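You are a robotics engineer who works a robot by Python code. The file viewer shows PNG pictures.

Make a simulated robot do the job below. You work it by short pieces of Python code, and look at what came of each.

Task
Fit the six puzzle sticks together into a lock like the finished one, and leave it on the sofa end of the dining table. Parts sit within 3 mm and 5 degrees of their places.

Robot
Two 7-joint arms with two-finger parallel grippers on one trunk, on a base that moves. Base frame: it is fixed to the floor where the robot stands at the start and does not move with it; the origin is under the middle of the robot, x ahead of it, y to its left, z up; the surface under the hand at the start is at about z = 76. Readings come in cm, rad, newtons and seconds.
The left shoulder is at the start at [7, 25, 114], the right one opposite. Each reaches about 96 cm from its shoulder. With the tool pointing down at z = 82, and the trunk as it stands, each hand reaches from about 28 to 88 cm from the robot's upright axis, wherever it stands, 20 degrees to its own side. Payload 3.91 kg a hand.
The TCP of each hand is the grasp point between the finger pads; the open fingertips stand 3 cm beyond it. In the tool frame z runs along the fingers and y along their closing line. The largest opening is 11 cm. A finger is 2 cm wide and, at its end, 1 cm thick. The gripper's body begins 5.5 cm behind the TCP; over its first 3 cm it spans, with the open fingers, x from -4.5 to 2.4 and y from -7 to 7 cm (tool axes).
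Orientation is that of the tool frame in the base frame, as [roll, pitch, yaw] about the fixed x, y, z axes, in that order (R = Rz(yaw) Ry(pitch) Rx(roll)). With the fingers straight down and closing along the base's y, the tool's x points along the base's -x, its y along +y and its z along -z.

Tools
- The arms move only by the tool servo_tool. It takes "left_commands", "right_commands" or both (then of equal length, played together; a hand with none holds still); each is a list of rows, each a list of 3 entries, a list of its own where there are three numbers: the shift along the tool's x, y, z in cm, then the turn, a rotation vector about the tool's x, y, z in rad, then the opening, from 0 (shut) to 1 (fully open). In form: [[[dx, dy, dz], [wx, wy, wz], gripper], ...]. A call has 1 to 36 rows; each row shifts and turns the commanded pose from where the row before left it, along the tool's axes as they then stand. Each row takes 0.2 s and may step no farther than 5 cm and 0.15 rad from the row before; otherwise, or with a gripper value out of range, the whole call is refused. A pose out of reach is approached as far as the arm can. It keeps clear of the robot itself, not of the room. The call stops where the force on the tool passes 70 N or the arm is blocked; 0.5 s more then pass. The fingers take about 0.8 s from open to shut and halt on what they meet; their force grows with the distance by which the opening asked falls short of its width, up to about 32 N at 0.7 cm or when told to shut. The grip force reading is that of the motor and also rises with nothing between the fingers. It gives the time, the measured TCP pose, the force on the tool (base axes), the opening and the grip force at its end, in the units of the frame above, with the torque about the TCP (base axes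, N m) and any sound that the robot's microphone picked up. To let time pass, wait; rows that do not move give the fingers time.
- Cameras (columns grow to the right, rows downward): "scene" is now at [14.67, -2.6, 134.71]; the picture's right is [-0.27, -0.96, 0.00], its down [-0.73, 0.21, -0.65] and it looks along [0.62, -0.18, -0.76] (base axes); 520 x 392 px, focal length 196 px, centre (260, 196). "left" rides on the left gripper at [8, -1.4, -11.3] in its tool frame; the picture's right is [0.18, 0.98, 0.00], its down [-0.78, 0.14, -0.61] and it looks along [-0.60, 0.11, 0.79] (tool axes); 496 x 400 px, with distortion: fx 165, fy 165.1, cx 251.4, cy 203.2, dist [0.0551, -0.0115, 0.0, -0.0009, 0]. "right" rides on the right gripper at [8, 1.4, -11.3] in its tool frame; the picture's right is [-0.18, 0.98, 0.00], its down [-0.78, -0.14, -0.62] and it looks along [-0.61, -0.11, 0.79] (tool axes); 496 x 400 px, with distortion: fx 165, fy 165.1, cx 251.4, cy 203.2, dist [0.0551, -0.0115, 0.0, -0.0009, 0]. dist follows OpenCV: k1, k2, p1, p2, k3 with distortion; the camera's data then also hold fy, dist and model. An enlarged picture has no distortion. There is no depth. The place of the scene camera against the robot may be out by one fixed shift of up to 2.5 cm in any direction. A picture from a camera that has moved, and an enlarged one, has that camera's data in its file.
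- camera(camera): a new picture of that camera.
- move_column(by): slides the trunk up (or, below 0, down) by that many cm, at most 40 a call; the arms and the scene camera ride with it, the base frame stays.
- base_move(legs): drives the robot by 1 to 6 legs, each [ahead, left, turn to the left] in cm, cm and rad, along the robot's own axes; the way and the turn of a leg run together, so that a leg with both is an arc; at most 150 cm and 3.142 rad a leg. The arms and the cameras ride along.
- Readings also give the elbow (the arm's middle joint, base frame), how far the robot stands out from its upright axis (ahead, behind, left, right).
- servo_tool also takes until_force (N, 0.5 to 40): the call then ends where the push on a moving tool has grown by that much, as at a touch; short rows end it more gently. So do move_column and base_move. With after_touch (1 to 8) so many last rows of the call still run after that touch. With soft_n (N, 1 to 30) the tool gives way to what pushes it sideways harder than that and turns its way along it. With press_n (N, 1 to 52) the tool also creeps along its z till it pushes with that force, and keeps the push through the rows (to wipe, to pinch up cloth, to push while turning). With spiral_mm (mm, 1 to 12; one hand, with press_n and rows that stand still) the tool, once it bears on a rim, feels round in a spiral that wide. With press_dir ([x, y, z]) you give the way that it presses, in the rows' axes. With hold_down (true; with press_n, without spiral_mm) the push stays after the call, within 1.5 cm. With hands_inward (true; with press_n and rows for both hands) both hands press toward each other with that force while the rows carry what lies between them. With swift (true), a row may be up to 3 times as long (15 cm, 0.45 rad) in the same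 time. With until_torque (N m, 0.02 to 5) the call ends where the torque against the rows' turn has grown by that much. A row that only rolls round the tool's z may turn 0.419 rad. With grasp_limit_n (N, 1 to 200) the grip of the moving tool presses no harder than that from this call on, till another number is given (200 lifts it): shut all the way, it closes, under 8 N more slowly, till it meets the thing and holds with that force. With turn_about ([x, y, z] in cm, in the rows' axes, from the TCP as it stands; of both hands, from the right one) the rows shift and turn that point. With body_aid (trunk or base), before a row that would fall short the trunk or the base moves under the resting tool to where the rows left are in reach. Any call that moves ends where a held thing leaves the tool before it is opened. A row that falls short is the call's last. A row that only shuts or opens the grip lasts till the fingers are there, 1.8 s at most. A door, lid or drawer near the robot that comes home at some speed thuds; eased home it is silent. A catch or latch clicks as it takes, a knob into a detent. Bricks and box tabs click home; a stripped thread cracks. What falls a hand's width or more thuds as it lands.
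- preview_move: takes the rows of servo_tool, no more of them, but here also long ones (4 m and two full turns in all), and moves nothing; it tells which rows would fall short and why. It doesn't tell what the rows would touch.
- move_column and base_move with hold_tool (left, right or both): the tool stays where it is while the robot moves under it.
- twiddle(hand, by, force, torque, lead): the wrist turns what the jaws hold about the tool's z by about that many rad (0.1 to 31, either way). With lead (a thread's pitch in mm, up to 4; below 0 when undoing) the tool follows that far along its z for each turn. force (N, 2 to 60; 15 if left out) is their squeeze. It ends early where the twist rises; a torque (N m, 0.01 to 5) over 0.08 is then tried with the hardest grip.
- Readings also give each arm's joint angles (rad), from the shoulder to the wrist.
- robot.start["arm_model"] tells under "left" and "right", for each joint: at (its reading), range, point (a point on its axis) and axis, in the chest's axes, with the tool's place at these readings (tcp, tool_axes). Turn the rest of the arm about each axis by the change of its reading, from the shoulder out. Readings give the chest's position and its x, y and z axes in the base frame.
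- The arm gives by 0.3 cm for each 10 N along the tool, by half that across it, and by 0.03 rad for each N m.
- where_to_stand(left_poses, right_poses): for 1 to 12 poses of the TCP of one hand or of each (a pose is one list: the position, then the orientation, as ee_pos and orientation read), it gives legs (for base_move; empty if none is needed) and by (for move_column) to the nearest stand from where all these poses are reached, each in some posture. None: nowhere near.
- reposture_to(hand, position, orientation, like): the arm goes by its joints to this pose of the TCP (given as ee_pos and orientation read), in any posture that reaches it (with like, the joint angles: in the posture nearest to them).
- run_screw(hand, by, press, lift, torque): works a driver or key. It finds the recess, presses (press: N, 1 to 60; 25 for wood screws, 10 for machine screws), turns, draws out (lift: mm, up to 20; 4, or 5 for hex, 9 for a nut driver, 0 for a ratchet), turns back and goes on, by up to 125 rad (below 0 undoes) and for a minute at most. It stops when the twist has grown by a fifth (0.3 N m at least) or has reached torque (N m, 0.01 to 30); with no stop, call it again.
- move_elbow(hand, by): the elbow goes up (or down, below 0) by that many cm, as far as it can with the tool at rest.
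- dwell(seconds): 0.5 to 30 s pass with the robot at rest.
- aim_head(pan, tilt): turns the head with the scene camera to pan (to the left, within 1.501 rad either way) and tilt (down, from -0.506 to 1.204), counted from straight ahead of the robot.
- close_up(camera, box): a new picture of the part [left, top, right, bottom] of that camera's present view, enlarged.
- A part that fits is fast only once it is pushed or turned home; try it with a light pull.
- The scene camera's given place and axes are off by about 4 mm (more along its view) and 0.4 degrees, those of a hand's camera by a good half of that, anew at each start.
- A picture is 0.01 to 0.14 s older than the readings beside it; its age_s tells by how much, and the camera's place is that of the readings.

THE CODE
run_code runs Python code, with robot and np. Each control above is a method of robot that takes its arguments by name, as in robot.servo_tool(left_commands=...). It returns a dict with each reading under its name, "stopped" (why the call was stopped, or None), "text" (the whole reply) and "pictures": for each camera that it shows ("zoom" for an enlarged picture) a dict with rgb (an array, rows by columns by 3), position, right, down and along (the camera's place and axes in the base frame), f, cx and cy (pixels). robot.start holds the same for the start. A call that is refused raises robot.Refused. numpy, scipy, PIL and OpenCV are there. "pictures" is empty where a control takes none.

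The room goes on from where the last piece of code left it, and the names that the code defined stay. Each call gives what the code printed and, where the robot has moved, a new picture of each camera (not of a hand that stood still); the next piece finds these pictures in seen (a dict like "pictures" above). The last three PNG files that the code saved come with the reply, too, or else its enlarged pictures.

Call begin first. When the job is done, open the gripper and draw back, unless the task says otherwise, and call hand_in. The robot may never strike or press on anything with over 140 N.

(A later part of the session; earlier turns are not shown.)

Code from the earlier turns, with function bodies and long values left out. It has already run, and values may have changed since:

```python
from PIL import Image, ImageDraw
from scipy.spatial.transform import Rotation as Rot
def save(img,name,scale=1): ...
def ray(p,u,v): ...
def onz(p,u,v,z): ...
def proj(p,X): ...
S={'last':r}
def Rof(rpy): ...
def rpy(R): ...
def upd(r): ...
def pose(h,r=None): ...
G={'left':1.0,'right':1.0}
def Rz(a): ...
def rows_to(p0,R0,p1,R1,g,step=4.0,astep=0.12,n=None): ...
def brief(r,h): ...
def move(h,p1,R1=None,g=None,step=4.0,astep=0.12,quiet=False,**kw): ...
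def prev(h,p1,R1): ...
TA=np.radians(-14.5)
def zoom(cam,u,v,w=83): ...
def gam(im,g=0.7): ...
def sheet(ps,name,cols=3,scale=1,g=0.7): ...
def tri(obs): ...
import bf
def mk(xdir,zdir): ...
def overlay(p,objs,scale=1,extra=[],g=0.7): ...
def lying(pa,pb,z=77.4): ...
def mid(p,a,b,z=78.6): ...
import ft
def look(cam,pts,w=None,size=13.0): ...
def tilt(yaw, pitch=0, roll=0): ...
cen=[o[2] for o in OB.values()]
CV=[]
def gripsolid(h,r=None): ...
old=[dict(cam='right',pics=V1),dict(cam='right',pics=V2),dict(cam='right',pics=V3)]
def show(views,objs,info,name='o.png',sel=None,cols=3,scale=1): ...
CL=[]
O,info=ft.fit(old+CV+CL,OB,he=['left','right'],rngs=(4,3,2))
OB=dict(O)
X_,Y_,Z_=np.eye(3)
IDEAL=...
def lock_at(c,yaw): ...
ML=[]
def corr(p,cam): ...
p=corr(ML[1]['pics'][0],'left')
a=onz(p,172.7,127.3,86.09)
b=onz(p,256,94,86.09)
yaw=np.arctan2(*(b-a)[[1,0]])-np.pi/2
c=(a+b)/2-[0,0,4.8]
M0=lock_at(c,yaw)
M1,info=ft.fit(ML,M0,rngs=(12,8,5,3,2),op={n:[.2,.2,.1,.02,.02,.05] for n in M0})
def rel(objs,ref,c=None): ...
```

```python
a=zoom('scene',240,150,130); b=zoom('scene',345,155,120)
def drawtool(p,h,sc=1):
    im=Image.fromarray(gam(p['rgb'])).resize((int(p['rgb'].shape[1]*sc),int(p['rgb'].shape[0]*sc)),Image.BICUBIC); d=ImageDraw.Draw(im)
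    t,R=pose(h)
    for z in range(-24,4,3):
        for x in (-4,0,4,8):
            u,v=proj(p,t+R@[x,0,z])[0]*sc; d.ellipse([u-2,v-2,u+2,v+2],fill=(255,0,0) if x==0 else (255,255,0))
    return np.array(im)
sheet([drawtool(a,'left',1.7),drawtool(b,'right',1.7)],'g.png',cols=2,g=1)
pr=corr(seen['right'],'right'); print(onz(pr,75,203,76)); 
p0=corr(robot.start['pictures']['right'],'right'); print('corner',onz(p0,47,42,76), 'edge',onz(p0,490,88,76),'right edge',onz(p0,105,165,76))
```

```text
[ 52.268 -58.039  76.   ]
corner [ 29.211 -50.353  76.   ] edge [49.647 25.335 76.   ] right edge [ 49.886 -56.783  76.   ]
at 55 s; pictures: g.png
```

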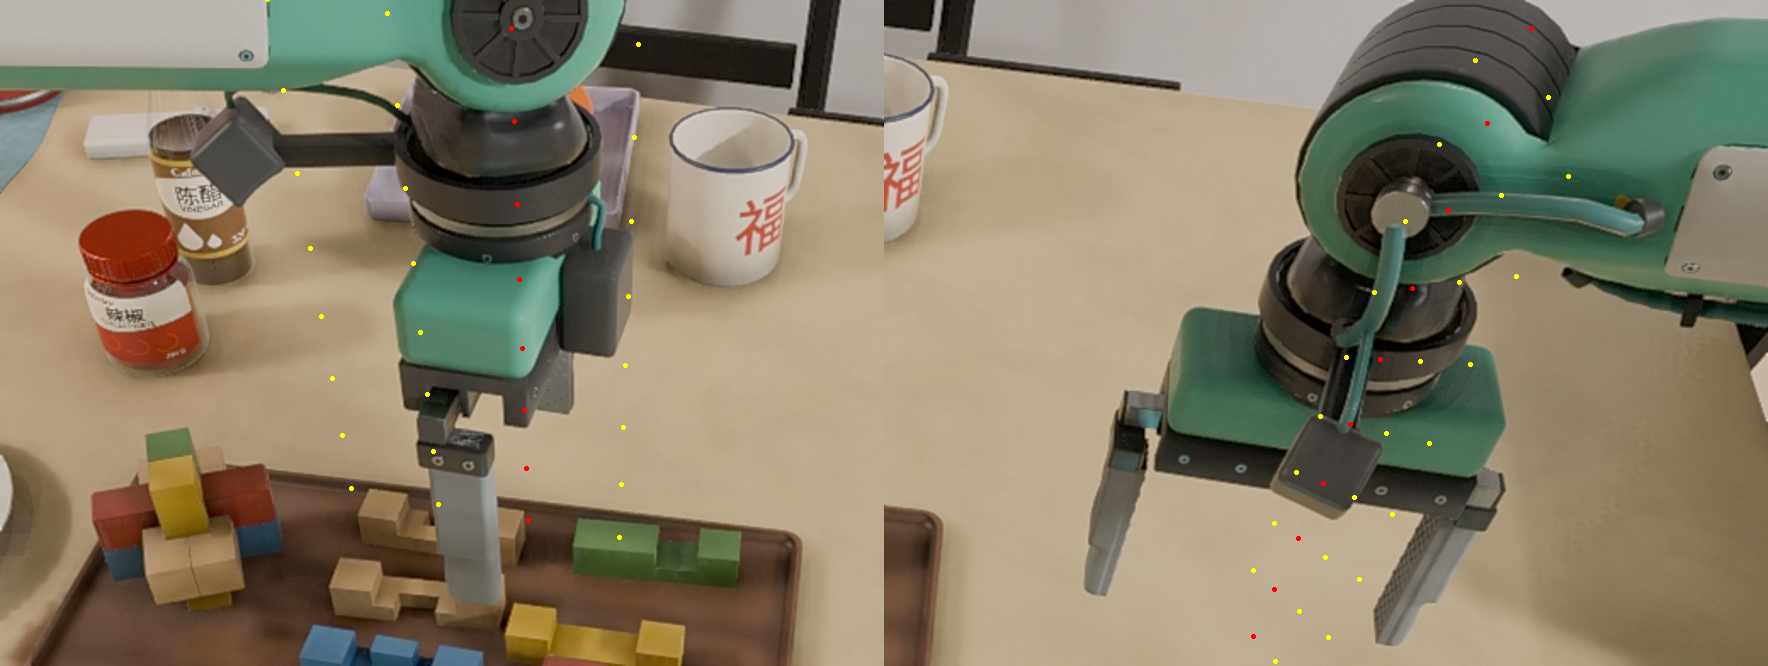

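```python
TA=np.radians(-15.0); C0=np.array([29.2,-50.4,0]); EL=Rz(TA)@Y_; ED=Rz(TA)@X_
def T(l,d,z): return C0+l*EL+d*ED+[0,0,z]
def toT(p): p=np.array(p)-C0; return np.array([p@EL,p@ED,p[2]])
r=move('left',[58,30,104],tilt(TA))
r=move('right',T(14,30,100),tilt(TA)); f1=corr(robot.camera(camera='right')['pictures']['right'],'right')
r=move('right',T(16,45,104),tilt(TA)); f2=corr(robot.camera(camera='right')['pictures']['right'],'right')
sheet([f1,f2],'ch.png',cols=2,scale=1.8)
```

```text
left t 57.9 pos [58.05, 30.24, 104.09] rpy [-3.14, 0.0, 2.874] F [-0.4, 0.2, 0.3] M [0.02, -0.01, -0.03] w 11.02 gf 0.0 stop None
right t 59.7 pos [61.61, -44.5, 100.1] rpy [-3.141, -0.002, 2.877] F [0.4, 0.3, -0.5] M [0.0, 0.04, -0.01] w 11.01 gf 0.0 stop None
right t 60.9 pos [76.98, -46.73, 104.41] rpy [-3.138, -0.001, 2.876] F [-0.2, -1.6, 0.3] M [-0.03, 0.0, 0.05] w 11.01 gf 0.0 stop None
at 61 s; pictures: scene, right, left, ch.png
```

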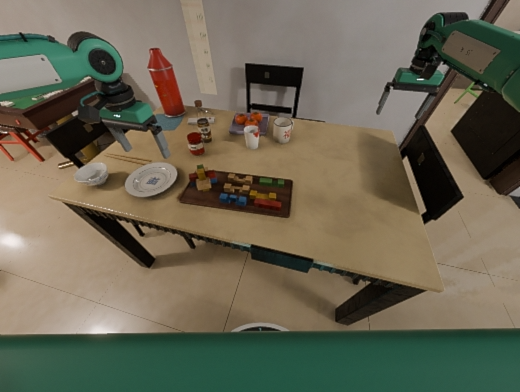

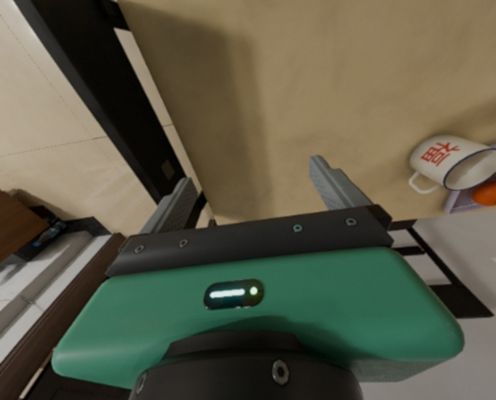

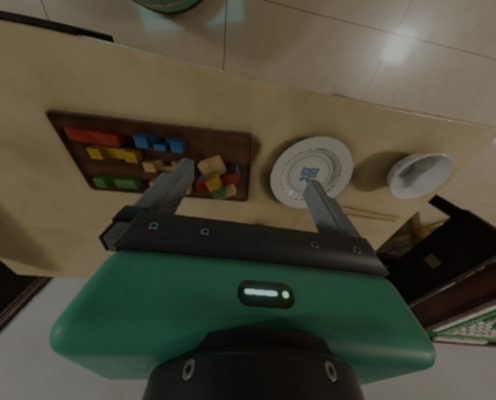

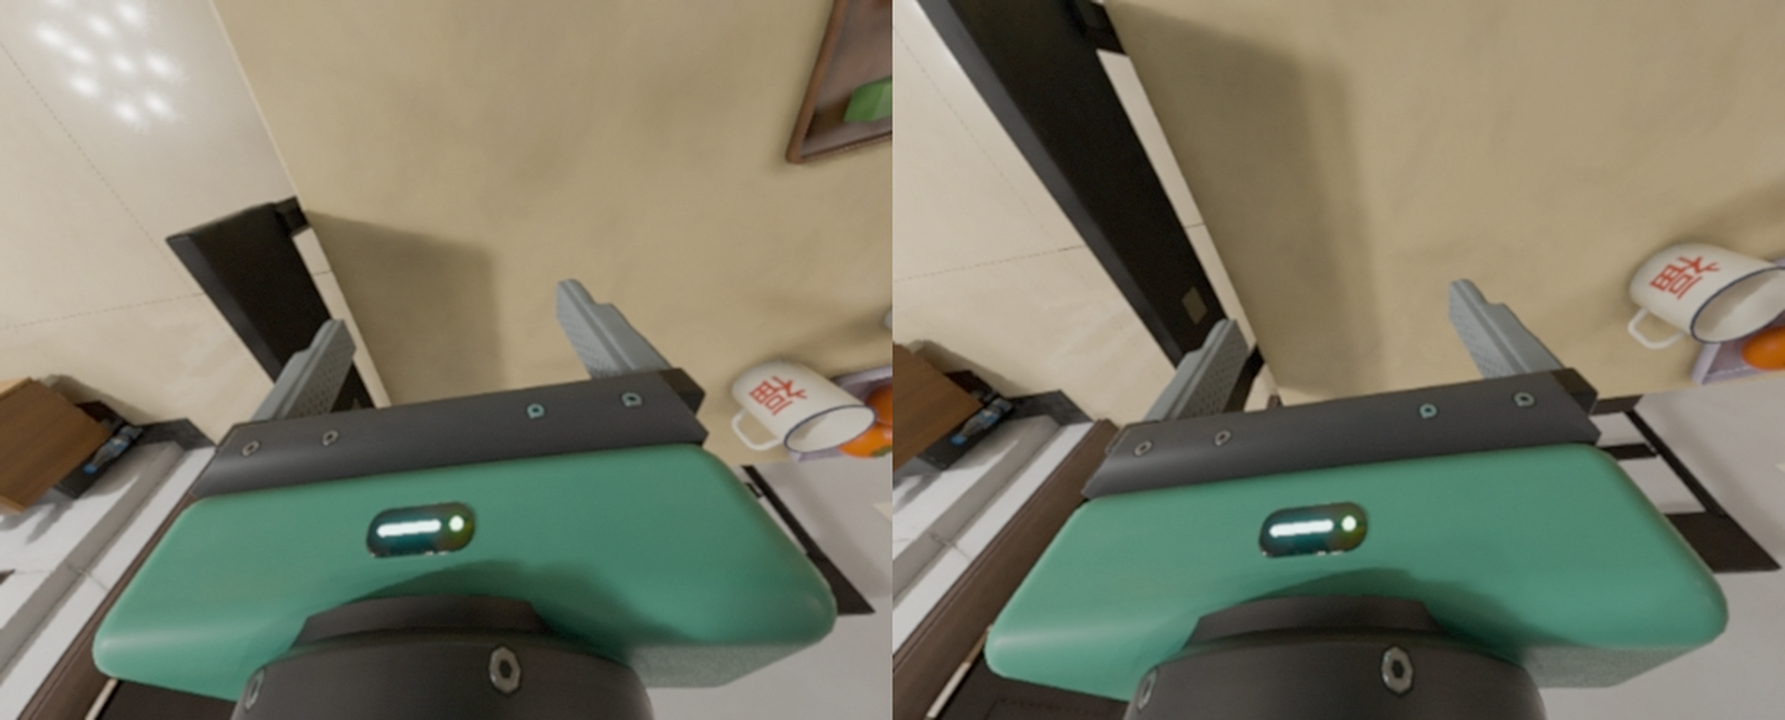

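```python
X,e=tri([(f1,292/1.8,237/1.8),(f2,(1098-893)/1.8,52/1.8)]);print('chair rail bottom',toT(X),e)
ps=seen['scene']; X,e=tri([(f1,168/1.8,239/1.8),(ps,463,197)]);print('chair top',toT(X),e)
print('edge',toT(onz(f1,210/1.8,0,76)),toT(onz(f1,385/1.8,400/1.8,76)))
r=move('right',[64,-3,92],tilt(TA))
def tv():
    v=look('right',[OB['yellow'][2],OB['w1'][2],OB['blue'][2]]); v['extra']=[gripsolid('right')]; v['vs']=(0.5,0.02)
    _,inf=ft.fit([v],OB,free=[],rngs=(6,3,2),verbose=False); Rc,oc=inf['C'][0]
    # report where a point at the fingertips is
    Rn,on=ft.campose(v['pics'][0],ft.HE['right']); t,R=pose('right'); tip=t+R@[0,0,10]
    return Rc@(Rn.T@(tip-on))+oc,tip
a0,b0=tv()
for d in [[0,0,0],[0,.04,0],[0,.04,0],[0,.04,0],[0,-.04,0],[0,-.04,0],[.04,0,0],[.04,0,0],[-.04,0,0],[0,0,.04],[0,0,.04],[0,0,-.08]]:
    r=upd(robot.servo_tool(right_commands=[[d,[0,0,0],1.0]])); a,b=tv(); R=pose('right')[1]
    print(d,'vision',R.T@(a-a0),'reading',R.T@(b-b0),r['time'])
```

```text
chair rail bottom [-3.94  28.493 74.908] [0.04, 0.04]
chair top [-3.062 24.665 90.729] [0.026, 0.026]
edge [-0.614 12.13  76.   ] [-1.57  54.249 76.   ]
right t 64.4 pos [64.12, -3.07, 91.36] rpy [3.138, 0.002, 2.884] F [0.0, -0.7, -0.4] M [-0.04, -0.01, -0.05] w 11.01 gf 0.1 stop None
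[0, 0, 0] vision [-0.012  0.001 -0.013] reading [-0.007  0.012 -0.01 ] 64.7
[0, 0.04, 0] vision [ 0.18   0.107 -0.214] reading [ 0.098  0.14  -0.19 ] 65.3
[0, 0.04, 0] vision [0.342 0.066 0.013] reading [0.231 0.053 0.05 ] 65.9
[0, 0.04, 0] vision [0.338 0.051 0.017] reading [0.229 0.043 0.05 ] 66.2
[0, -0.04, 0] vision [0.33  0.049 0.015] reading [0.229 0.043 0.05 ] 66.5
[0, -0.04, 0] vision [ 0.425 -0.02   0.097] reading [0.277 0.03  0.05 ] 67.0
[0.04, 0, 0] vision [ 0.413 -0.009  0.09 ] reading [0.267 0.033 0.05 ] 67.3
[0.04, 0, 0] vision [ 0.399  0.033 -0.092] reading [ 0.382  0.075 -0.06 ] 67.9
[-0.04, 0, 0] vision [ 0.252  0.148 -0.051] reading [ 0.288  0.193 -0.11 ] 68.3
[0, 0, 0.04] vision [ 0.256  0.145 -0.035] reading [ 0.296  0.181 -0.1  ] 68.6
[0, 0, 0.04] vision [ 0.263  0.142 -0.038] reading [ 0.296  0.181 -0.1  ] 68.9
[0, 0, -0.08] vision [ 0.275  0.129 -0.075] reading [ 0.211  0.017 -0.07 ] 69.5
at 70 s; pictures: scene, right, 223_zoom.png, 224_zoom.png, 225_zoom.png
```

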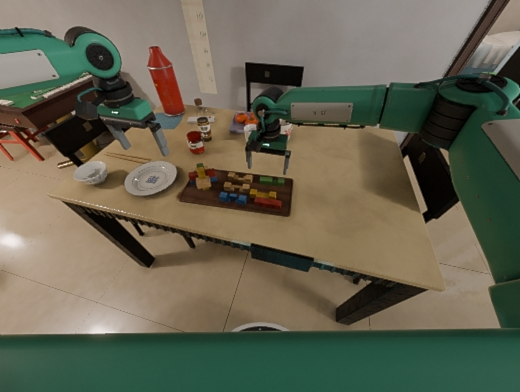

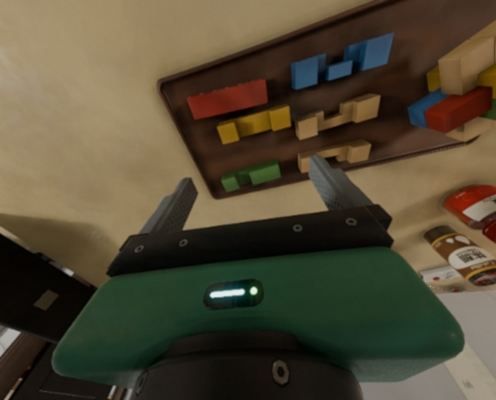

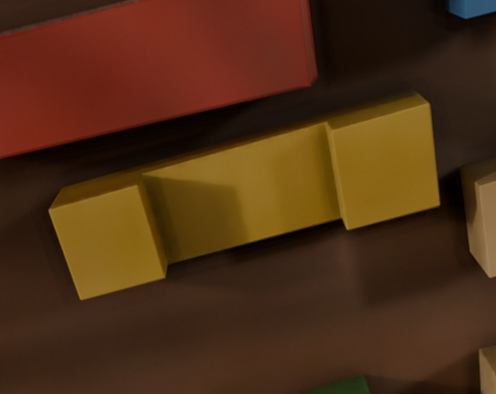

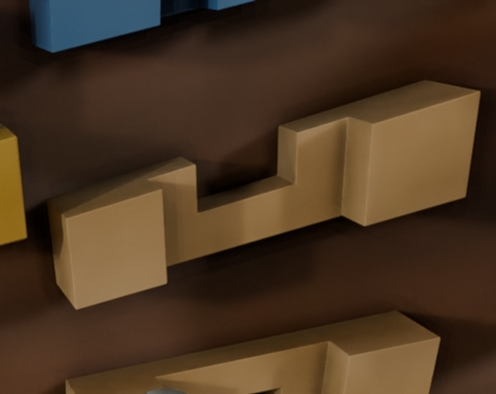

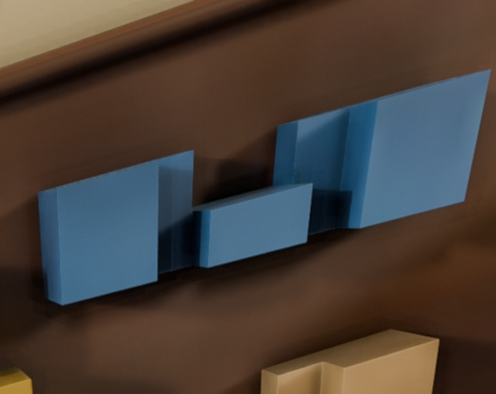

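```python
def jr(r,h='right'): print(r['time'],r[h+'_ee_pos'],r[h+'_orientation'],r[h+'_joint angles'],r['chest position'],r['trunk travel left (down, up)'])
jr(S['last'])
for i in range(3): jr(upd(robot.dwell(seconds=1.0)))
print('zero rows')
for i in range(3): jr(upd(robot.servo_tool(right_commands=[[[0,0,0],[0,0,0],1.0]]*5)))
print('slow y')
for i in range(6): jr(upd(robot.servo_tool(right_commands=[[[0,0.02,0],[0,0,0],1.0]]*5)))
print('slow -y')
for i in range(6): jr(upd(robot.servo_tool(right_commands=[[[0,-0.02,0],[0,0,0],1.0]]*5)))
_=robot.camera(camera='scene'); save(np.zeros((8,8,3)),'n.png')
```

```text
69.5 [63.92, -3.0, 91.43] [3.138, 0.002, 2.884] [1.677, 0.3, -1.796, 1.442, -1.447, 1.388, -1.766] [0.49, 0.08, 113.4] [-56.9, 37.1]
70.5 [63.92, -3.0, 91.43] [3.138, 0.002, 2.884] [1.677, 0.3, -1.796, 1.442, -1.447, 1.388, -1.766] [0.49, 0.08, 113.4] [-56.9, 37.1]
71.5 [63.92, -3.0, 91.43] [3.138, 0.002, 2.884] [1.677, 0.3, -1.796, 1.442, -1.447, 1.388, -1.766] [0.49, 0.08, 113.4] [-56.9, 37.1]
72.5 [63.92, -3.0, 91.43] [3.138, 0.002, 2.884] [1.677, 0.3, -1.796, 1.442, -1.447, 1.388, -1.766] [0.49, 0.08, 113.4] [-56.9, 37.1]
zero rows
73.6 [63.92, -3.0, 91.43] [3.138, 0.002, 2.884] [1.677, 0.3, -1.796, 1.442, -1.447, 1.388, -1.766] [0.49, 0.08, 113.4] [-56.9, 37.1]
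74.7 [63.92, -3.0, 91.43] [3.138, 0.002, 2.884] [1.677, 0.3, -1.796, 1.442, -1.447, 1.388, -1.766] [0.49, 0.08, 113.4] [-56.9, 37.1]
75.8 [63.92, -3.0, 91.43] [3.138, 0.002, 2.884] [1.677, 0.3, -1.796, 1.442, -1.447, 1.388, -1.766] [0.49, 0.08, 113.4] [-56.9, 37.1]
slow y
77.0 [63.8, -3.03, 91.4] [3.138, 0.002, 2.884] [1.677, 0.3, -1.796, 1.442, -1.449, 1.386, -1.766] [0.49, 0.08, 113.4] [-56.9, 37.1]
78.5 [63.86, -2.76, 91.45] [3.138, 0.002, 2.884] [1.677, 0.298, -1.796, 1.442, -1.449, 1.386, -1.763] [0.49, 0.07, 113.4] [-56.9, 37.1]
79.7 [63.93, -2.72, 91.37] [3.138, 0.002, 2.884] [1.676, 0.295, -1.796, 1.44, -1.449, 1.388, -1.763] [0.49, 0.08, 113.4] [-56.9, 37.1]
80.8 [63.95, -2.69, 91.36] [3.138, 0.002, 2.884] [1.676, 0.295, -1.796, 1.44, -1.449, 1.386, -1.763] [0.49, 0.08, 113.4] [-56.9, 37.1]
81.9 [63.93, -2.56, 91.39] [3.138, 0.002, 2.884] [1.674, 0.291, -1.794, 1.433, -1.449, 1.388, -1.765] [0.49, 0.08, 113.4] [-56.9, 37.1]
83.3 [63.91, -2.46, 91.31] [3.138, 0.002, 2.884] [1.674, 0.288, -1.794, 1.431, -1.449, 1.388, -1.765] [0.49, 0.08, 113.4] [-56.9, 37.1]
slow -y
84.4 [63.72, -2.53, 91.43] [3.138, 0.002, 2.884] [1.676, 0.291, -1.794, 1.438, -1.449, 1.388, -1.763] [0.49, 0.08, 113.4] [-56.9, 37.1]
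85.7 [63.91, -2.54, 91.39] [3.138, 0.002, 2.884] [1.676, 0.295, -1.794, 1.436, -1.449, 1.388, -1.765] [0.49, 0.08, 113.4] [-56.9, 37.1]
86.8 [63.91, -2.55, 91.38] [3.138, 0.002, 2.884] [1.676, 0.295, -1.794, 1.436, -1.449, 1.388, -1.765] [0.49, 0.08, 113.4] [-56.9, 37.1]
88.2 [63.81, -2.79, 91.48] [3.138, 0.002, 2.884] [1.676, 0.298, -1.794, 1.442, -1.45, 1.388, -1.765] [0.49, 0.08, 113.4] [-56.9, 37.1]
89.5 [63.78, -2.92, 91.47] [3.138, 0.002, 2.884] [1.676, 0.305, -1.794, 1.449, -1.452, 1.388, -1.763] [0.49, 0.07, 113.4] [-56.9, 37.1]
90.6 [63.8, -2.98, 91.44] [3.138, 0.002, 2.884] [1.676, 0.304, -1.794, 1.445, -1.45, 1.388, -1.765] [0.49, 0.08, 113.4] [-56.9, 37.1]
at 91 s; pictures: scene, n.png
```

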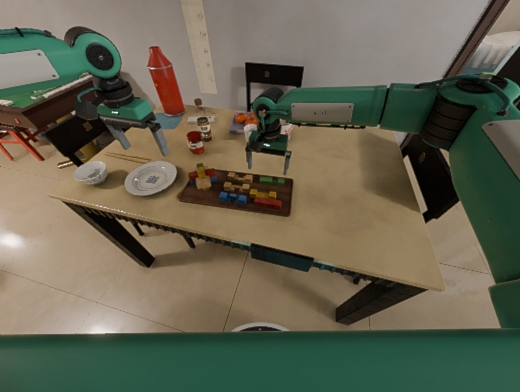

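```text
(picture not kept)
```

```python
a0,b0=tv()
def rep(tag,r):
    a,b=tv(); print(tag,'vision',a-a0,'reading',b-b0,r['time'],r['robot x, y, heading'],r['chest position'],r['right_joint angles'],r['stopped'])
for by in [-1,-1,-0.2,-0.1,0.1,2.2]:
    try: rep(('col',by),upd(robot.move_column(by=by)))
    except robot.Refused as e: print('refused',e)
for lg in [[0.05,0,0],[0.05,0,0],[0.1,0,0],[-0.2,0,0],[0,0.05,0],[0,0.1,0],[0,-0.15,0],[0,1,0],[0,-1,0]]:
    try: rep(('base',lg),upd(robot.base_move(legs=[lg])))
    except robot.Refused as e: print('refused',e)
save(np.zeros((8,8,3)),'n.png')
```

```text
('col', -1) vision [-0.072 -0.114 -1.041] reading [-0.09 -0.15 -1.04] 91.4 [-0.01, 0.16, 0.002] [0.54, 0.04, 112.62] [1.679, 0.304, -1.806, 1.447, -1.445, 1.377, -1.766] None
('col', -1) vision [-0.066  0.071 -1.939] reading [ 0.   -0.14 -1.98] 92.3 [-0.01, 0.16, 0.002] [0.51, 0.14, 111.53] [1.677, 0.305, -1.803, 1.449, -1.447, 1.381, -1.766] None
('col', -0.2) vision [ 0.016  0.089 -2.187] reading [-0.07 -0.12 -2.11] 93.0 [-0.01, 0.16, 0.002] [0.43, 0.24, 111.16] [1.679, 0.304, -1.801, 1.447, -1.447, 1.384, -1.766] None
('col', -0.1) vision [ 0.035 -0.071 -2.211] reading [-0.05 -0.17 -2.22] 93.6 [-0.01, 0.16, 0.002] [0.42, 0.23, 111.16] [1.677, 0.305, -1.801, 1.447, -1.447, 1.381, -1.766] None
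('col', 0.1) vision [ 0.057  0.109 -2.242] reading [ 0.04 -0.13 -2.2 ] 94.1 [-0.01, 0.16, 0.002] [0.42, 0.24, 111.16] [1.679, 0.305, -1.801, 1.447, -1.447, 1.382, -1.766] None
('col', 2.2) vision [-0.06   0.053  0.028] reading [ 0.055 -0.089  0.01 ] 95.1 [-0.01, 0.16, 0.002] [0.49, 0.18, 113.48] [1.672, 0.305, -1.794, 1.447, -1.454, 1.388, -1.765] None
('base', [0.05, 0, 0]) vision [0.018 0.1   0.073] reading [ 0.02 -0.09  0.06] 95.7 [-0.01, 0.16, 0.002] [0.45, 0.17, 113.49] [1.672, 0.307, -1.792, 1.449, -1.454, 1.388, -1.765] None
('base', [0.05, 0, 0]) vision [0.001 0.115 0.08 ] reading [ 0.01 -0.08  0.06] 96.2 [-0.01, 0.16, 0.002] [0.45, 0.17, 113.49] [1.672, 0.305, -1.792, 1.449, -1.454, 1.388, -1.765] None
('base', [0.1, 0, 0]) vision [0.039 0.246 0.01 ] reading [0.07 0.01 0.01] 97.0 [-0.14, -0.13, -0.001] [0.5, 0.14, 113.52] [1.672, 0.305, -1.794, 1.447, -1.454, 1.388, -1.765] None
('base', [-0.2, 0, 0]) vision [-0.27   0.04  -0.032] reading [-0.31 -0.15 -0.1 ] 97.6 [0.03, -0.28, 0.002] [0.3, 0.02, 113.44] [1.672, 0.307, -1.792, 1.449, -1.454, 1.388, -1.765] None
('base', [0, 0.05, 0]) vision [-0.204  0.048 -0.077] reading [-0.26 -0.14 -0.15] 98.1 [0.03, -0.28, 0.002] [0.39, 0.04, 113.51] [1.672, 0.305, -1.792, 1.449, -1.454, 1.388, -1.765] None
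('base', [0, 0.1, 0]) vision [-0.104  0.143 -0.114] reading [-0.03  0.04 -0.08] 98.9 [-0.22, 0.58, -0.003] [0.46, 0.36, 113.53] [1.672, 0.305, -1.792, 1.449, -1.454, 1.388, -1.765] None
('base', [0, -0.15, 0]) vision [-0.118  0.066 -0.02 ] reading [-0.2  -0.11 -0.05] 99.5 [-0.23, 0.1, 0.007] [0.42, 0.02, 113.39] [1.672, 0.307, -1.792, 1.449, -1.454, 1.388, -1.765] None
('base', [0, 1, 0]) vision [-0.205  1.077  0.045] reading [-0.175  0.971  0.04 ] 100.7 [0.04, 0.71, 0.001] [0.47, 1.13, 113.46] [1.672, 0.305, -1.792, 1.449, -1.454, 1.388, -1.765] None
('base', [0, -1, 0]) vision [-0.294  0.262 -0.107] reading [-0.195  0.021 -0.04 ] 101.7 [-0.11, 0.17, 0.003] [0.49, 0.33, 113.5] [1.672, 0.305, -1.792, 1.449, -1.454, 1.388, -1.765] None
at 102 s; pictures: scene, n.png
```

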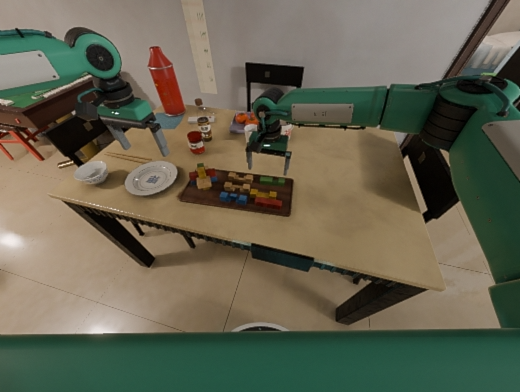

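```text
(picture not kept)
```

```python
f=corr(CV[0]['full'],'right'); g=corr(CL[1]['full'],'left')
for uv in [(121,84),(150,145),(176,193),(200,47),(330,0)]: print(toT(onz(f,*uv,77.2)))
for n,(k,R,t) in OB.items(): print(n,toT(t),toT(t-4.8*R[:,0]),toT(t+4.8*R[:,0]))
def goto(h,p,R=None,g=None,tol=0.15,n=3,step=4.0,**kw):
    if R is None: R=pose(h)[1]
    r=move(h,p,R,g,step=step,quiet=True,**kw)
    for i in range(n):
        if r['stopped']: break
        p0,R0=pose(h)
        if np.linalg.norm(p0-p)<tol and Rot.from_matrix(R0.T@R).magnitude()<0.008: break
        if np.linalg.norm(p0-p)>1.5: print('FAR',p0-p); break
        r=move(h,p,R,quiet=True,**kw)
    p0,R0=pose(h); print(h,'err',p0-p,'ang',round(Rot.from_matrix(R0.T@R).magnitude(),3),'F',r[h+'_ft_force'],'w',r[h+'_grip_width'],'stop',r['stopped'])
    return r
def grip(h,g,lim=None,n=1):
    G[h]=g; kw={} if lim is None else dict(grasp_limit_n=lim)
    r=upd(robot.servo_tool(**{h+'_commands':[[[0,0,0],[0,0,0],float(g)]]*n},**kw)); brief(r,h); return r
def see(cams,objs,pts=None,free=None,rngs=(10,6,4,3,2),op=None,size=13,name='o.png',use=None,draw=True,vs=None,scale=1,cols=3):
    if pts is None: pts=[objs[n][2] for n in (free or objs)]
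    vw=[]
    for c in cams:
        v=look(c,pts,size=size); v['extra']=[gripsolid('left'),gripsolid('right')]
        if vs and c in vs: v['vs']=vs[c]
        if v['pics']: vw.append(v)
    O,info=ft.fit(vw,objs,free=free,rngs=rngs,op=op,use=use)
    S['vw']=vw; S['info']=info
    if draw: show(vw,O,info,name,scale=scale,cols=min(cols,sum(len(v['pics']) for v in vw)))
    return O
def yawof(R): return np.arctan2(R[1,0],R[0,0])
k,R,t=OB['red']; Rg=tilt(yawof(R)-np.pi/2)
goto('right',[t[0],t[1],84.5],Rg)
O=see(['right'],OB,pts=[t],free=['red','yellow'],op={n:[.3,.3,.02,.003,.003,.03] for n in OB},size=18,scale=1.6)
print(O['red'][2]-t)
```

```text
[45.025 13.053 77.2  ]
[44.394 20.19  77.2  ]
[44.265 28.834 77.2  ]
[55.497 11.462 77.2  ]
[68.914 10.581 77.2  ]
w1 [66.543 20.297 77.669] [61.772 20.827 77.659] [71.314 19.767 77.678]
w2 [66.968 25.888 77.664] [71.764 25.691 77.672] [62.172 26.085 77.657]
yellow [55.802 19.12  77.655] [51.014 19.456 77.652] [60.59  18.785 77.658]
green [53.99  26.876 77.651] [49.229 27.493 77.641] [58.75  26.26  77.662]
red [53.15  15.696 77.661] [48.351 15.808 77.651] [57.949 15.583 77.672]
blue [66.12  14.709 77.678] [61.324 14.906 77.673] [70.916 14.513 77.684]
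right err [ 0.053 -0.047 -0.12 ] ang 0.001 F [-0.6, -0.2, -0.4] w 11.01 stop None
n 401 median 0.17 inl 0.97
[-0.021 -0.01  -0.008]
at 104 s; pictures: scene, right, o.png
```

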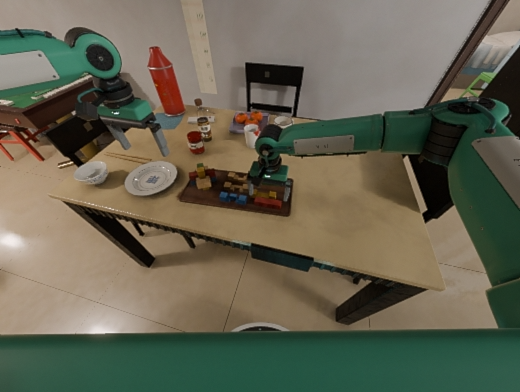

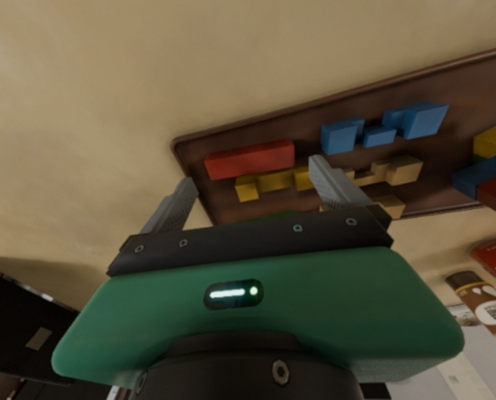

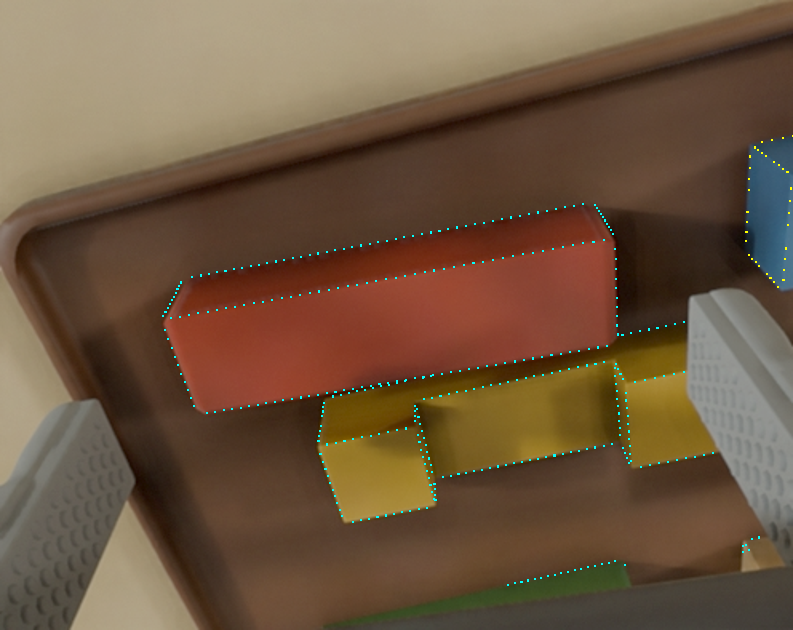

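```python
r=goto('right',[t[0],t[1],82.6],Rg,tol=0.12)
r=move('right',[t[0],t[1],80.05],Rg,step=1.0,until_force=6)
r=grip('right',0.0,lim=15)
O=see(['right'],OB,pts=[t],free=['red'],op={n:[.3,.3,.02,.003,.003,.03] for n in OB},size=18,scale=1.6)
def inhand(h,o):
    p,R=pose(h); return (o[0],R.T@o[1],R.T@(o[2]-p))
def held(h,o):
    p,R=pose(h); return (o[0],R@o[1],R@o[2]+p)
H=inhand('right',O['red']); print(H)
```

```text
right err [0.033 0.033 0.1  ] ang 0.005 F [0.1, 0.8, -0.9] w 11.01 stop None
right t 107.5 pos [57.95, -3.13, 80.16] rpy [-3.141, 0.005, 2.904] F [0.2, -0.2, -1.6] M [-0.02, 0.04, 0.01] w 11.01 gf 0.0 stop None
right t 108.9 pos [58.0, -3.12, 80.18] rpy [3.141, 0.002, 2.903] F [0.0, 0.1, 0.0] M [0.03, 0.01, -0.04] w 9.56 gf 15.4 stop None
n 297 median 0.23 inl 0.95
('red', array([[ 0.004,  1.   ,  0.002],
       [ 1.   , -0.004, -0.002],
       [-0.002,  0.002, -1.   ]]), array([-0.087, -0.04 ,  2.517]))
at 109 s; pictures: scene, right, o.png
```

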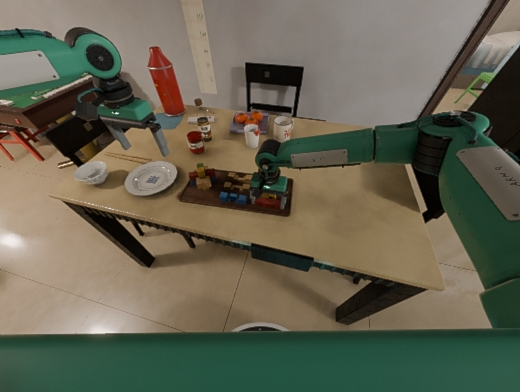

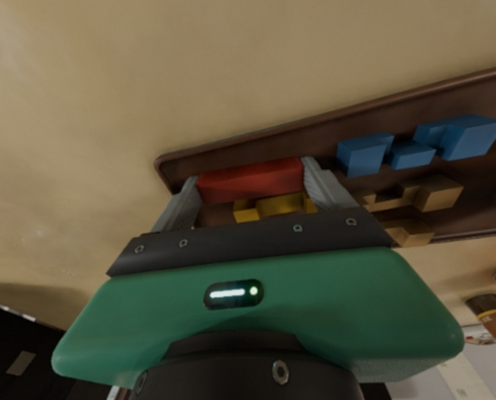

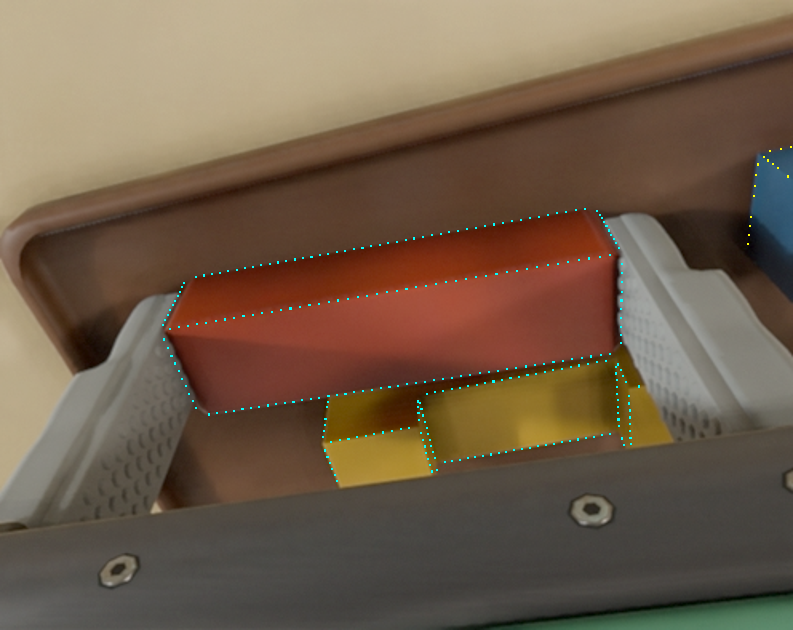

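```python
TZ=76.0
def up(h,dz,step=2.0):
    p,R=pose(h); return move(h,p+[0,0,dz],R,step=step)
def toolfor(H,Robj,tobj):
    R=Robj@H[1].T; return np.array(tobj)-R@H[2],R
def touchdown(h,dz=1.2,f=2.5):
    p,R=pose(h); rows=rows_to(p,R,p-[0,0,dz],R,G[h],n=int(np.ceil(dz/0.08)))
    r=upd(robot.servo_tool(**{h+'_commands':rows},until_force=f)); brief(r,h); return r
up('right',6)
p,R=toolfor(H,mk(EL,Z_),T(34,8,TZ+1.18))
goto('right',p+[0,0,6],R); goto('right',p+[0,0,0.7],R,step=2)
r=touchdown('right'); print(r['text'][:300]); print('red centre',held('right',H)[2])
```

```text
right t 110.0 pos [57.93, -3.3, 85.93] rpy [3.141, 0.002, 2.903] F [-0.9, 0.6, 0.6] M [0.03, 0.0, -0.02] w 9.56 gf 15.9 stop None
right err [-0.089 -0.096  0.013] ang 0.008 F [-0.6, -0.3, -0.6] w 9.56 stop None
right err [-0.009 -0.056 -0.037] ang 0.006 F [0.0, -0.1, -0.9] w 9.56 stop None
right t 118.0 pos [45.48, -19.52, 79.71] rpy [-3.136, 0.001, 2.873] F [-0.3, -0.1, 0.0] M [0.05, -0.02, 0.02] w 9.56 gf 15.4 stop stopped in row 13 (right hand): the force on the tool changed by as much as was asked; the commanded pose now lies on the row's line, as far along as the tool got
time: 118.0
left_ee_pos: [57.92, 30.1, 104.06]
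left_orientation: [-3.136, 0.0, 2.873]
left_ft_force: [0.2, -0.4, -0.1]
left_moment: [0.02, -0.04, 0.01]
left_grip_width: 11.02
left_gripper_force: 0.0
left_joint angles: [2.011, 0.918, -1.899, 1.773, 1.834, -1.543, 0.539]
left_elbow: [30.51, 55.65, 123
red centre [ 45.552 -19.596  77.193]
at 118 s; pictures: scene, right
```

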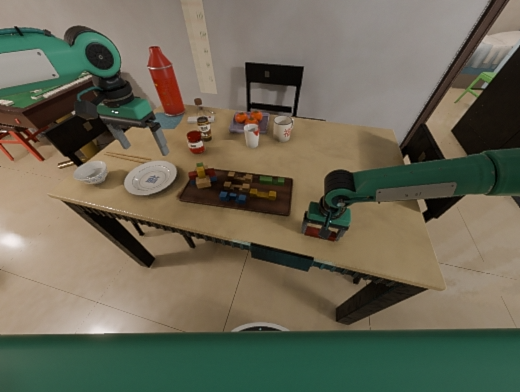

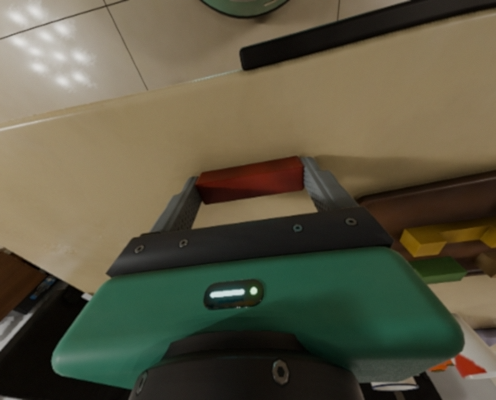

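```python
OB['red']=held('right',H)
grip('right',1.0); up('right',9)
def endgrip(o,sgn,tl,along=3.1,zt=None):
    # grip the end block at sgn*x of a lying stick; hand leans out over that end by tl, camera on the upper side
    k,R,t=o; e=sgn*R[:,0].copy(); e[2]=0; e/=np.linalg.norm(e)
    Rg=tilt(np.arctan2(e[1],e[0]),-tl)
    tip=t+along*e; tip[2]=t[2]-1.18+0.3+np.sin(tl)*1.0 if zt is None else zt
    return tip-3*Rg[:,2],Rg
pg,Rg=endgrip(OB['yellow'],-1,np.pi/4)
ph=pg-4*Rg[:,2]+[0,0,1.5]
prev('right',ph+[0,0,4],Rg)
goto('right',ph+[0,0,4],Rg,g=0.45); goto('right',ph,Rg)
FLAT=[.5,.5,.03,.003,.003,.1]
O=see(['right'],OB,pts=[OB['yellow'][2]],free=['yellow'],op={'yellow':FLAT},size=18,scale=1.6)
print(O['yellow'][2]-OB['yellow'][2]); print(S['last']['right_joint angles'])
```

```text
right t 118.7 pos [45.39, -19.66, 79.61] rpy [-3.136, -0.001, 2.873] F [-0.4, -0.5, 0.2] M [0.02, 0.01, -0.03] w 11.0 gf 0.1 stop None
right t 120.2 pos [45.47, -19.51, 88.53] rpy [-3.136, -0.001, 2.873] F [-0.2, -0.1, -0.3] M [0.0, 0.01, 0.01] w 11.0 gf 0.0 stop None
every row is in reach
right err [ 0.053 -0.09  -0.002] ang 0.006 F [0.3, -0.2, 0.2] w 4.89 stop None
right err [ 0.033  0.05  -0.032] ang 0.008 F [0.0, -0.4, 0.7] w 4.89 stop None
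n 282 median 0.31 inl 0.95
[-0.234 -0.016 -0.001]
[1.417, 0.766, -1.77, 1.728, -1.251, 0.592, -0.686]
at 125 s; pictures: scene, right, o.png
```

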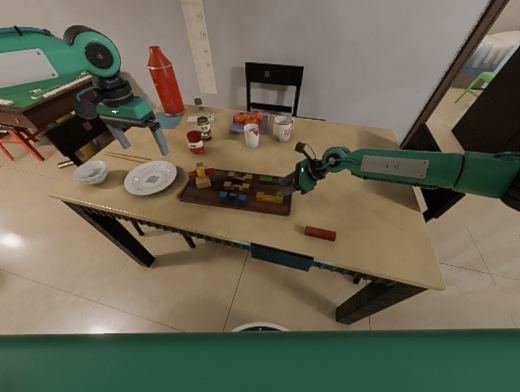

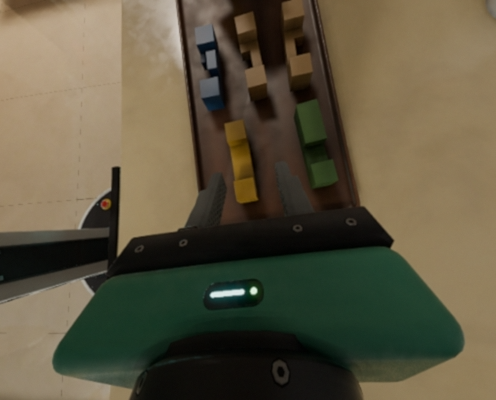

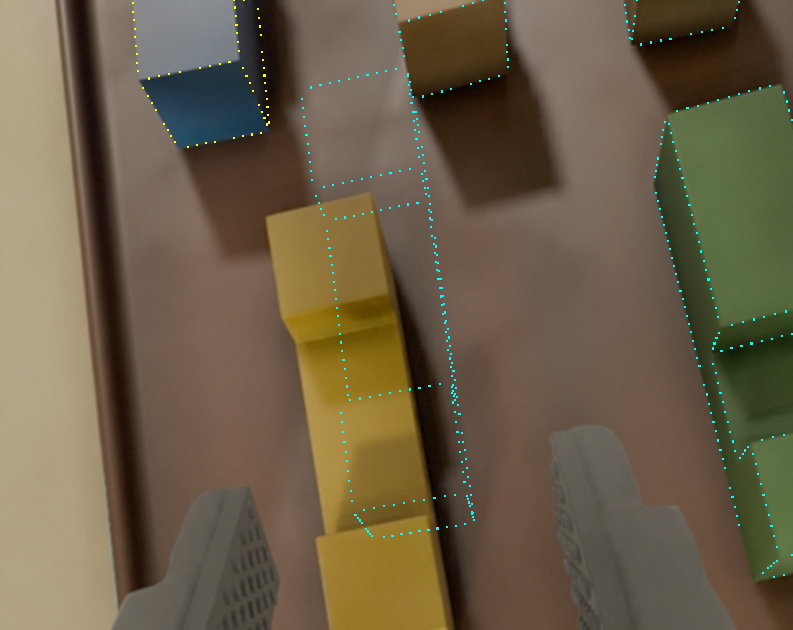

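```python
print(S['last']['text'])
p=corr(S['vw'][0]['pics'][0],'right')
a=mid(p,(267/1.6,216/1.6),(371/1.6,193/1.6),78.84); b=mid(p,(317/1.6,537/1.6),(427/1.6,516/1.6),78.84)
e=(a-b)/np.linalg.norm(a-b); print(toT(a),toT(b),np.linalg.norm(a-b))
c=a-4.8*e; c[2]=77.66
old_y=OB['yellow']; OB['yellow']=('yellow',mk(e,Z_),c)
O=see(['right'],OB,pts=[c,OB['green'][2],OB['blue'][2]],free=['yellow','green','blue','w1','w2'],op={n:FLAT for n in OB},size=16)
for n in O: print(n,toT(O[n][2]),O[n][2]-OB[n][2],np.degrees(yawof(O[n][1])))
OB=dict(O)
```

```text
time: 125.3
left_ee_pos: [57.92, 30.1, 104.07]
left_orientation: [-3.136, 0.0, 2.873]
left_ft_force: [0.1, 0.3, -0.7]
left_moment: [-0.01, -0.02, 0.01]
left_grip_width: 11.02
left_gripper_force: 0.1
left_joint angles: [2.012, 0.918, -1.899, 1.773, 1.836, -1.543, 0.539]
left_elbow: [30.52, 55.67, 123.69]
right_ee_pos: [60.61, -9.3, 83.9]
right_orientation: [3.138, -0.785, 1.374]
right_ft_force: [0.0, -0.4, 0.7]
right_moment: [0.03, -0.03, 0.01]
right_grip_width: 4.89
right_gripper_force: 0.1
right_joint angles: [1.417, 0.766, -1.77, 1.728, -1.251, 0.592, -0.686]
right_elbow: [36.68, -51.32, 108.03]
right joints allow a turn about the tool's z of: [4.887, -2.269]
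trunk travel left (down, up): [-56.8, 37.2]
robot x, y, heading: [-0.11, 0.16, 0.003]
stands out: [65.8, 29.0, 63.8, 59.1]
chest position: [0.35, 0.09, 113.34]
chest axes: [[1.0, 0.0, -0.004], [0.0, 1.0, -0.0003], [0.004, 0.0003, 1.0]]
head pan, tilt: [0.0, 0.86]
[57.781 17.781 78.84 ] [50.554 18.485 78.84 ] 7.26105402155339
n 799 median 0.28 inl 0.98
w1 [66.596 20.445 77.67 ] [0.157 0.013 0.001] 81.40623973342807
w2 [66.968 25.888 77.664] [0. 0. 0.] -102.65261898353424
yellow [52.953 18.254 77.669] [-0.006 -0.05   0.009] 80.5422086727224
green [53.997 27.017 77.657] [ 0.138 -0.03   0.006] 82.2153053832394
red [33.986  7.822 77.193] [0. 0. 0.] 74.82092085714737
blue [66.175 14.841 77.677] [ 0.141  0.02  -0.001] 77.25179396049721
at 125 s; pictures: o.png
```

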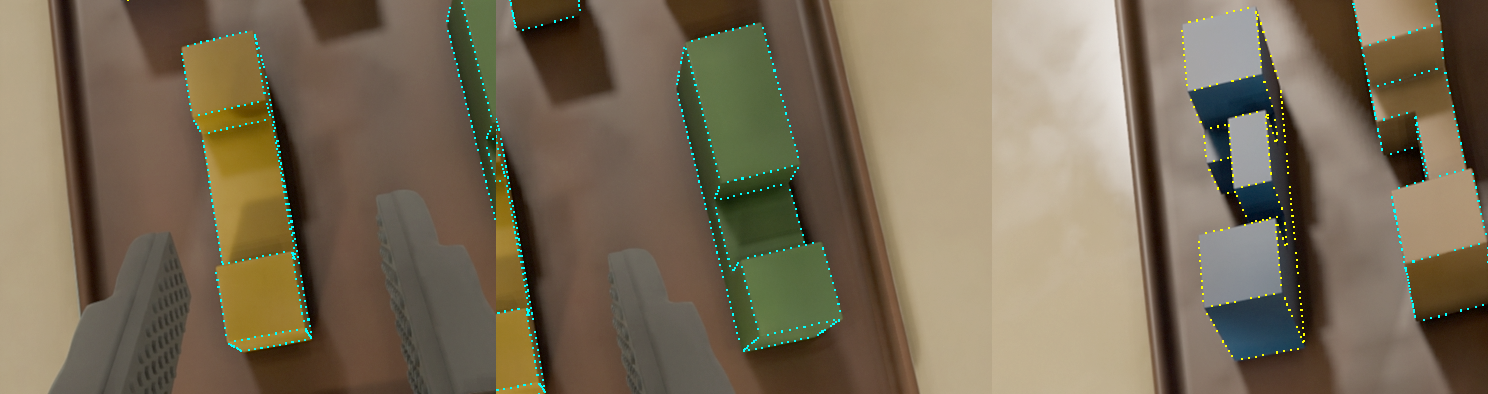

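```python
def check(h,n,tol=0.35,size=16,op=FLAT,others=()):
    O=see([h],OB,pts=[OB[n][2]],free=[n],op={n:op},size=size,scale=1.5,use=[n])
    d=O[n][2]-OB[n][2]; inl=np.mean(abs(S['info']['r'])<1.5); print('check',n,d,round(inl,2),len(S['info']['r']))
    ok=np.linalg.norm(d)<tol and inl>0.85 and len(S['info']['r'])>50
    if ok: OB[n]=O[n]
    return ok
pg,Rg=endgrip(OB['yellow'],-1,np.pi/4)
goto('right',pg+[0,0,3.0],Rg)
if check('right','yellow'):
    pg,Rg=endgrip(OB['yellow'],-1,np.pi/4)
    r=move('right',pg+[0,0,0.15],Rg,step=1.0,until_force=5)
    if not r['stopped'] and check('right','yellow'):
        grip('right',0.0,lim=20)
        check('right','yellow'); H=inhand('right',OB['yellow']); print(H)
```

```text
right err [ 0.11  -0.074 -0.027] ang 0.001 F [-0.5, -0.5, 0.0] w 4.89 stop None
n 213 median 0.36 inl 0.99
check yellow [ 0.094 -0.031  0.012] 0.99 213
right t 127.3 pos [59.74, -9.23, 79.85] rpy [-3.136, -0.786, 1.412] F [-0.3, -0.5, 0.7] M [-0.01, 0.01, 0.01] w 4.89 gf 0.2 stop None
n 217 median 0.35 inl 0.98
check yellow [-0.068  0.022 -0.006] 0.98 217
right t 128.4 pos [59.72, -9.24, 79.85] rpy [-3.141, -0.782, 1.413] F [-0.2, 0.5, -0.1] M [-0.03, 0.01, 0.0] w 2.29 gf 13.5 stop None
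n 190 median 0.38 inl 0.95
check yellow [0.028 0.001 0.014] 0.95 190
('yellow', array([[ 0.709,  0.001,  0.705],
       [ 0.001, -1.   , -0.   ],
       [ 0.705,  0.001, -0.709]]), array([2.258, 0.039, 5.288]))
at 128 s; pictures: scene, right, o.png
```

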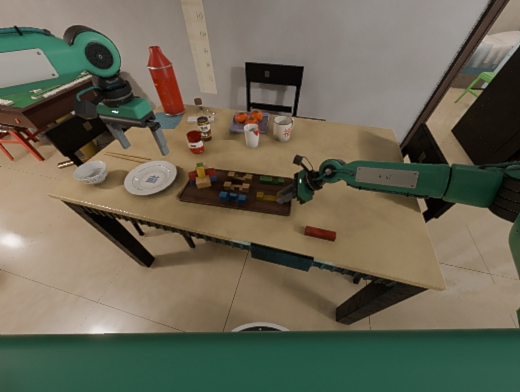

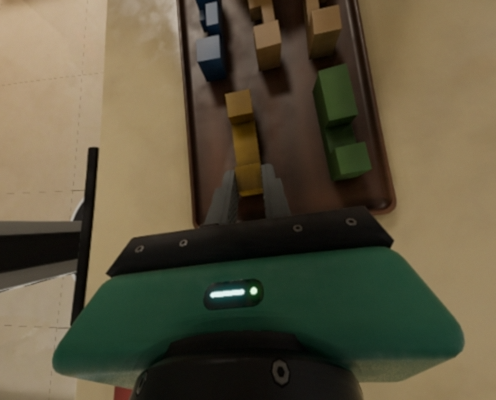

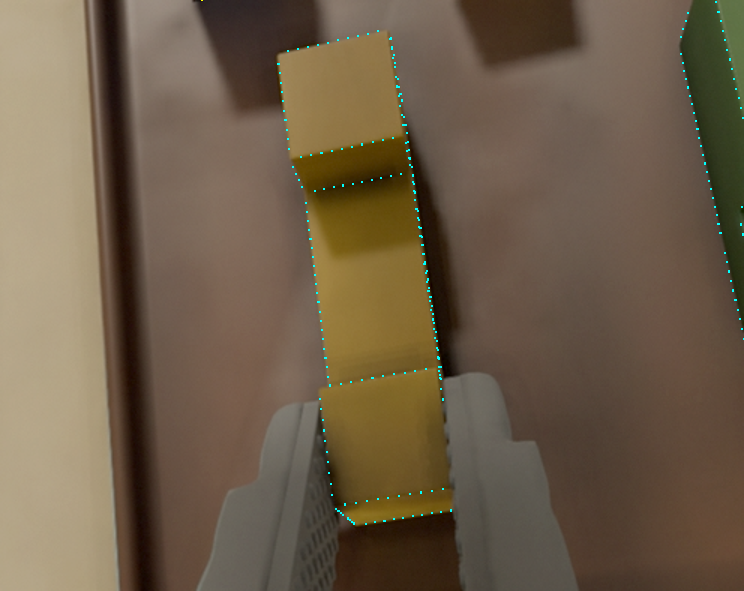

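```python
up('right',13)
p,R=toolfor(H,mk(-Z_,-ED),T(14,16,TZ+4.8))
prev('right',p+[0,0,6],R)
pm,Rm=toolfor(H,mk(-Z_,Rz(0.5)@EL),T(30,18,TZ+14))
prev('right',pm,Rm)
```

```text
right t 130.3 pos [59.33, -9.58, 92.95] rpy [-3.139, -0.782, 1.411] F [0.4, -0.2, -0.7] M [-0.02, 0.01, 0.03] w 2.31 gf 18.8 stop None
every row is in reach
every row is in reach
at 130 s; pictures: scene, right
```

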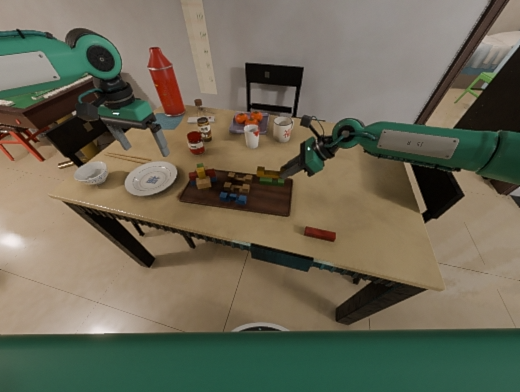

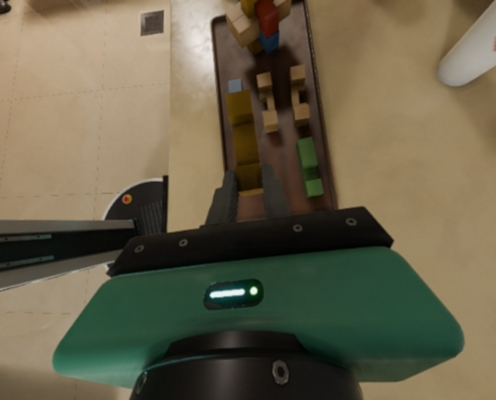

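```python
p,R=toolfor(H,mk(-Z_,-ED),T(13,16,TZ+4.8))
r=goto('right',p+[0,0,7],R)
r=goto('right',p+[0,0,1.0],R,step=2)
OB['yellow']=held('right',H)
INH=[.1,.1,.1,.02,.02,.02]
O=see(['right'],OB,free=['yellow'],op={'yellow':INH},size=16,scale=1.5,use=['yellow'])
H2=inhand('right',O['yellow']); print(H2[2]-H[2],np.degrees(Rot.from_matrix(H2[1]@H[1].T).as_rotvec()), O['yellow'][1][:,0],toT(O['yellow'][2]))
```

```text
right err [ 0.224 -0.004 -0.029] ang 0.004 F [0.2, -0.4, -0.5] w 2.31 stop None
right err [ 0.094 -0.044  0.061] ang 0.002 F [0.1, 0.0, -1.2] w 2.31 stop None
n 186 median 0.31 inl 0.98
[-0.037  0.022  0.101] [ 0.683 -0.314  0.6  ] [ 0.004 -0.004 -1.   ] [12.994 16.198 81.815]
at 138 s; pictures: scene, right, o.png
```

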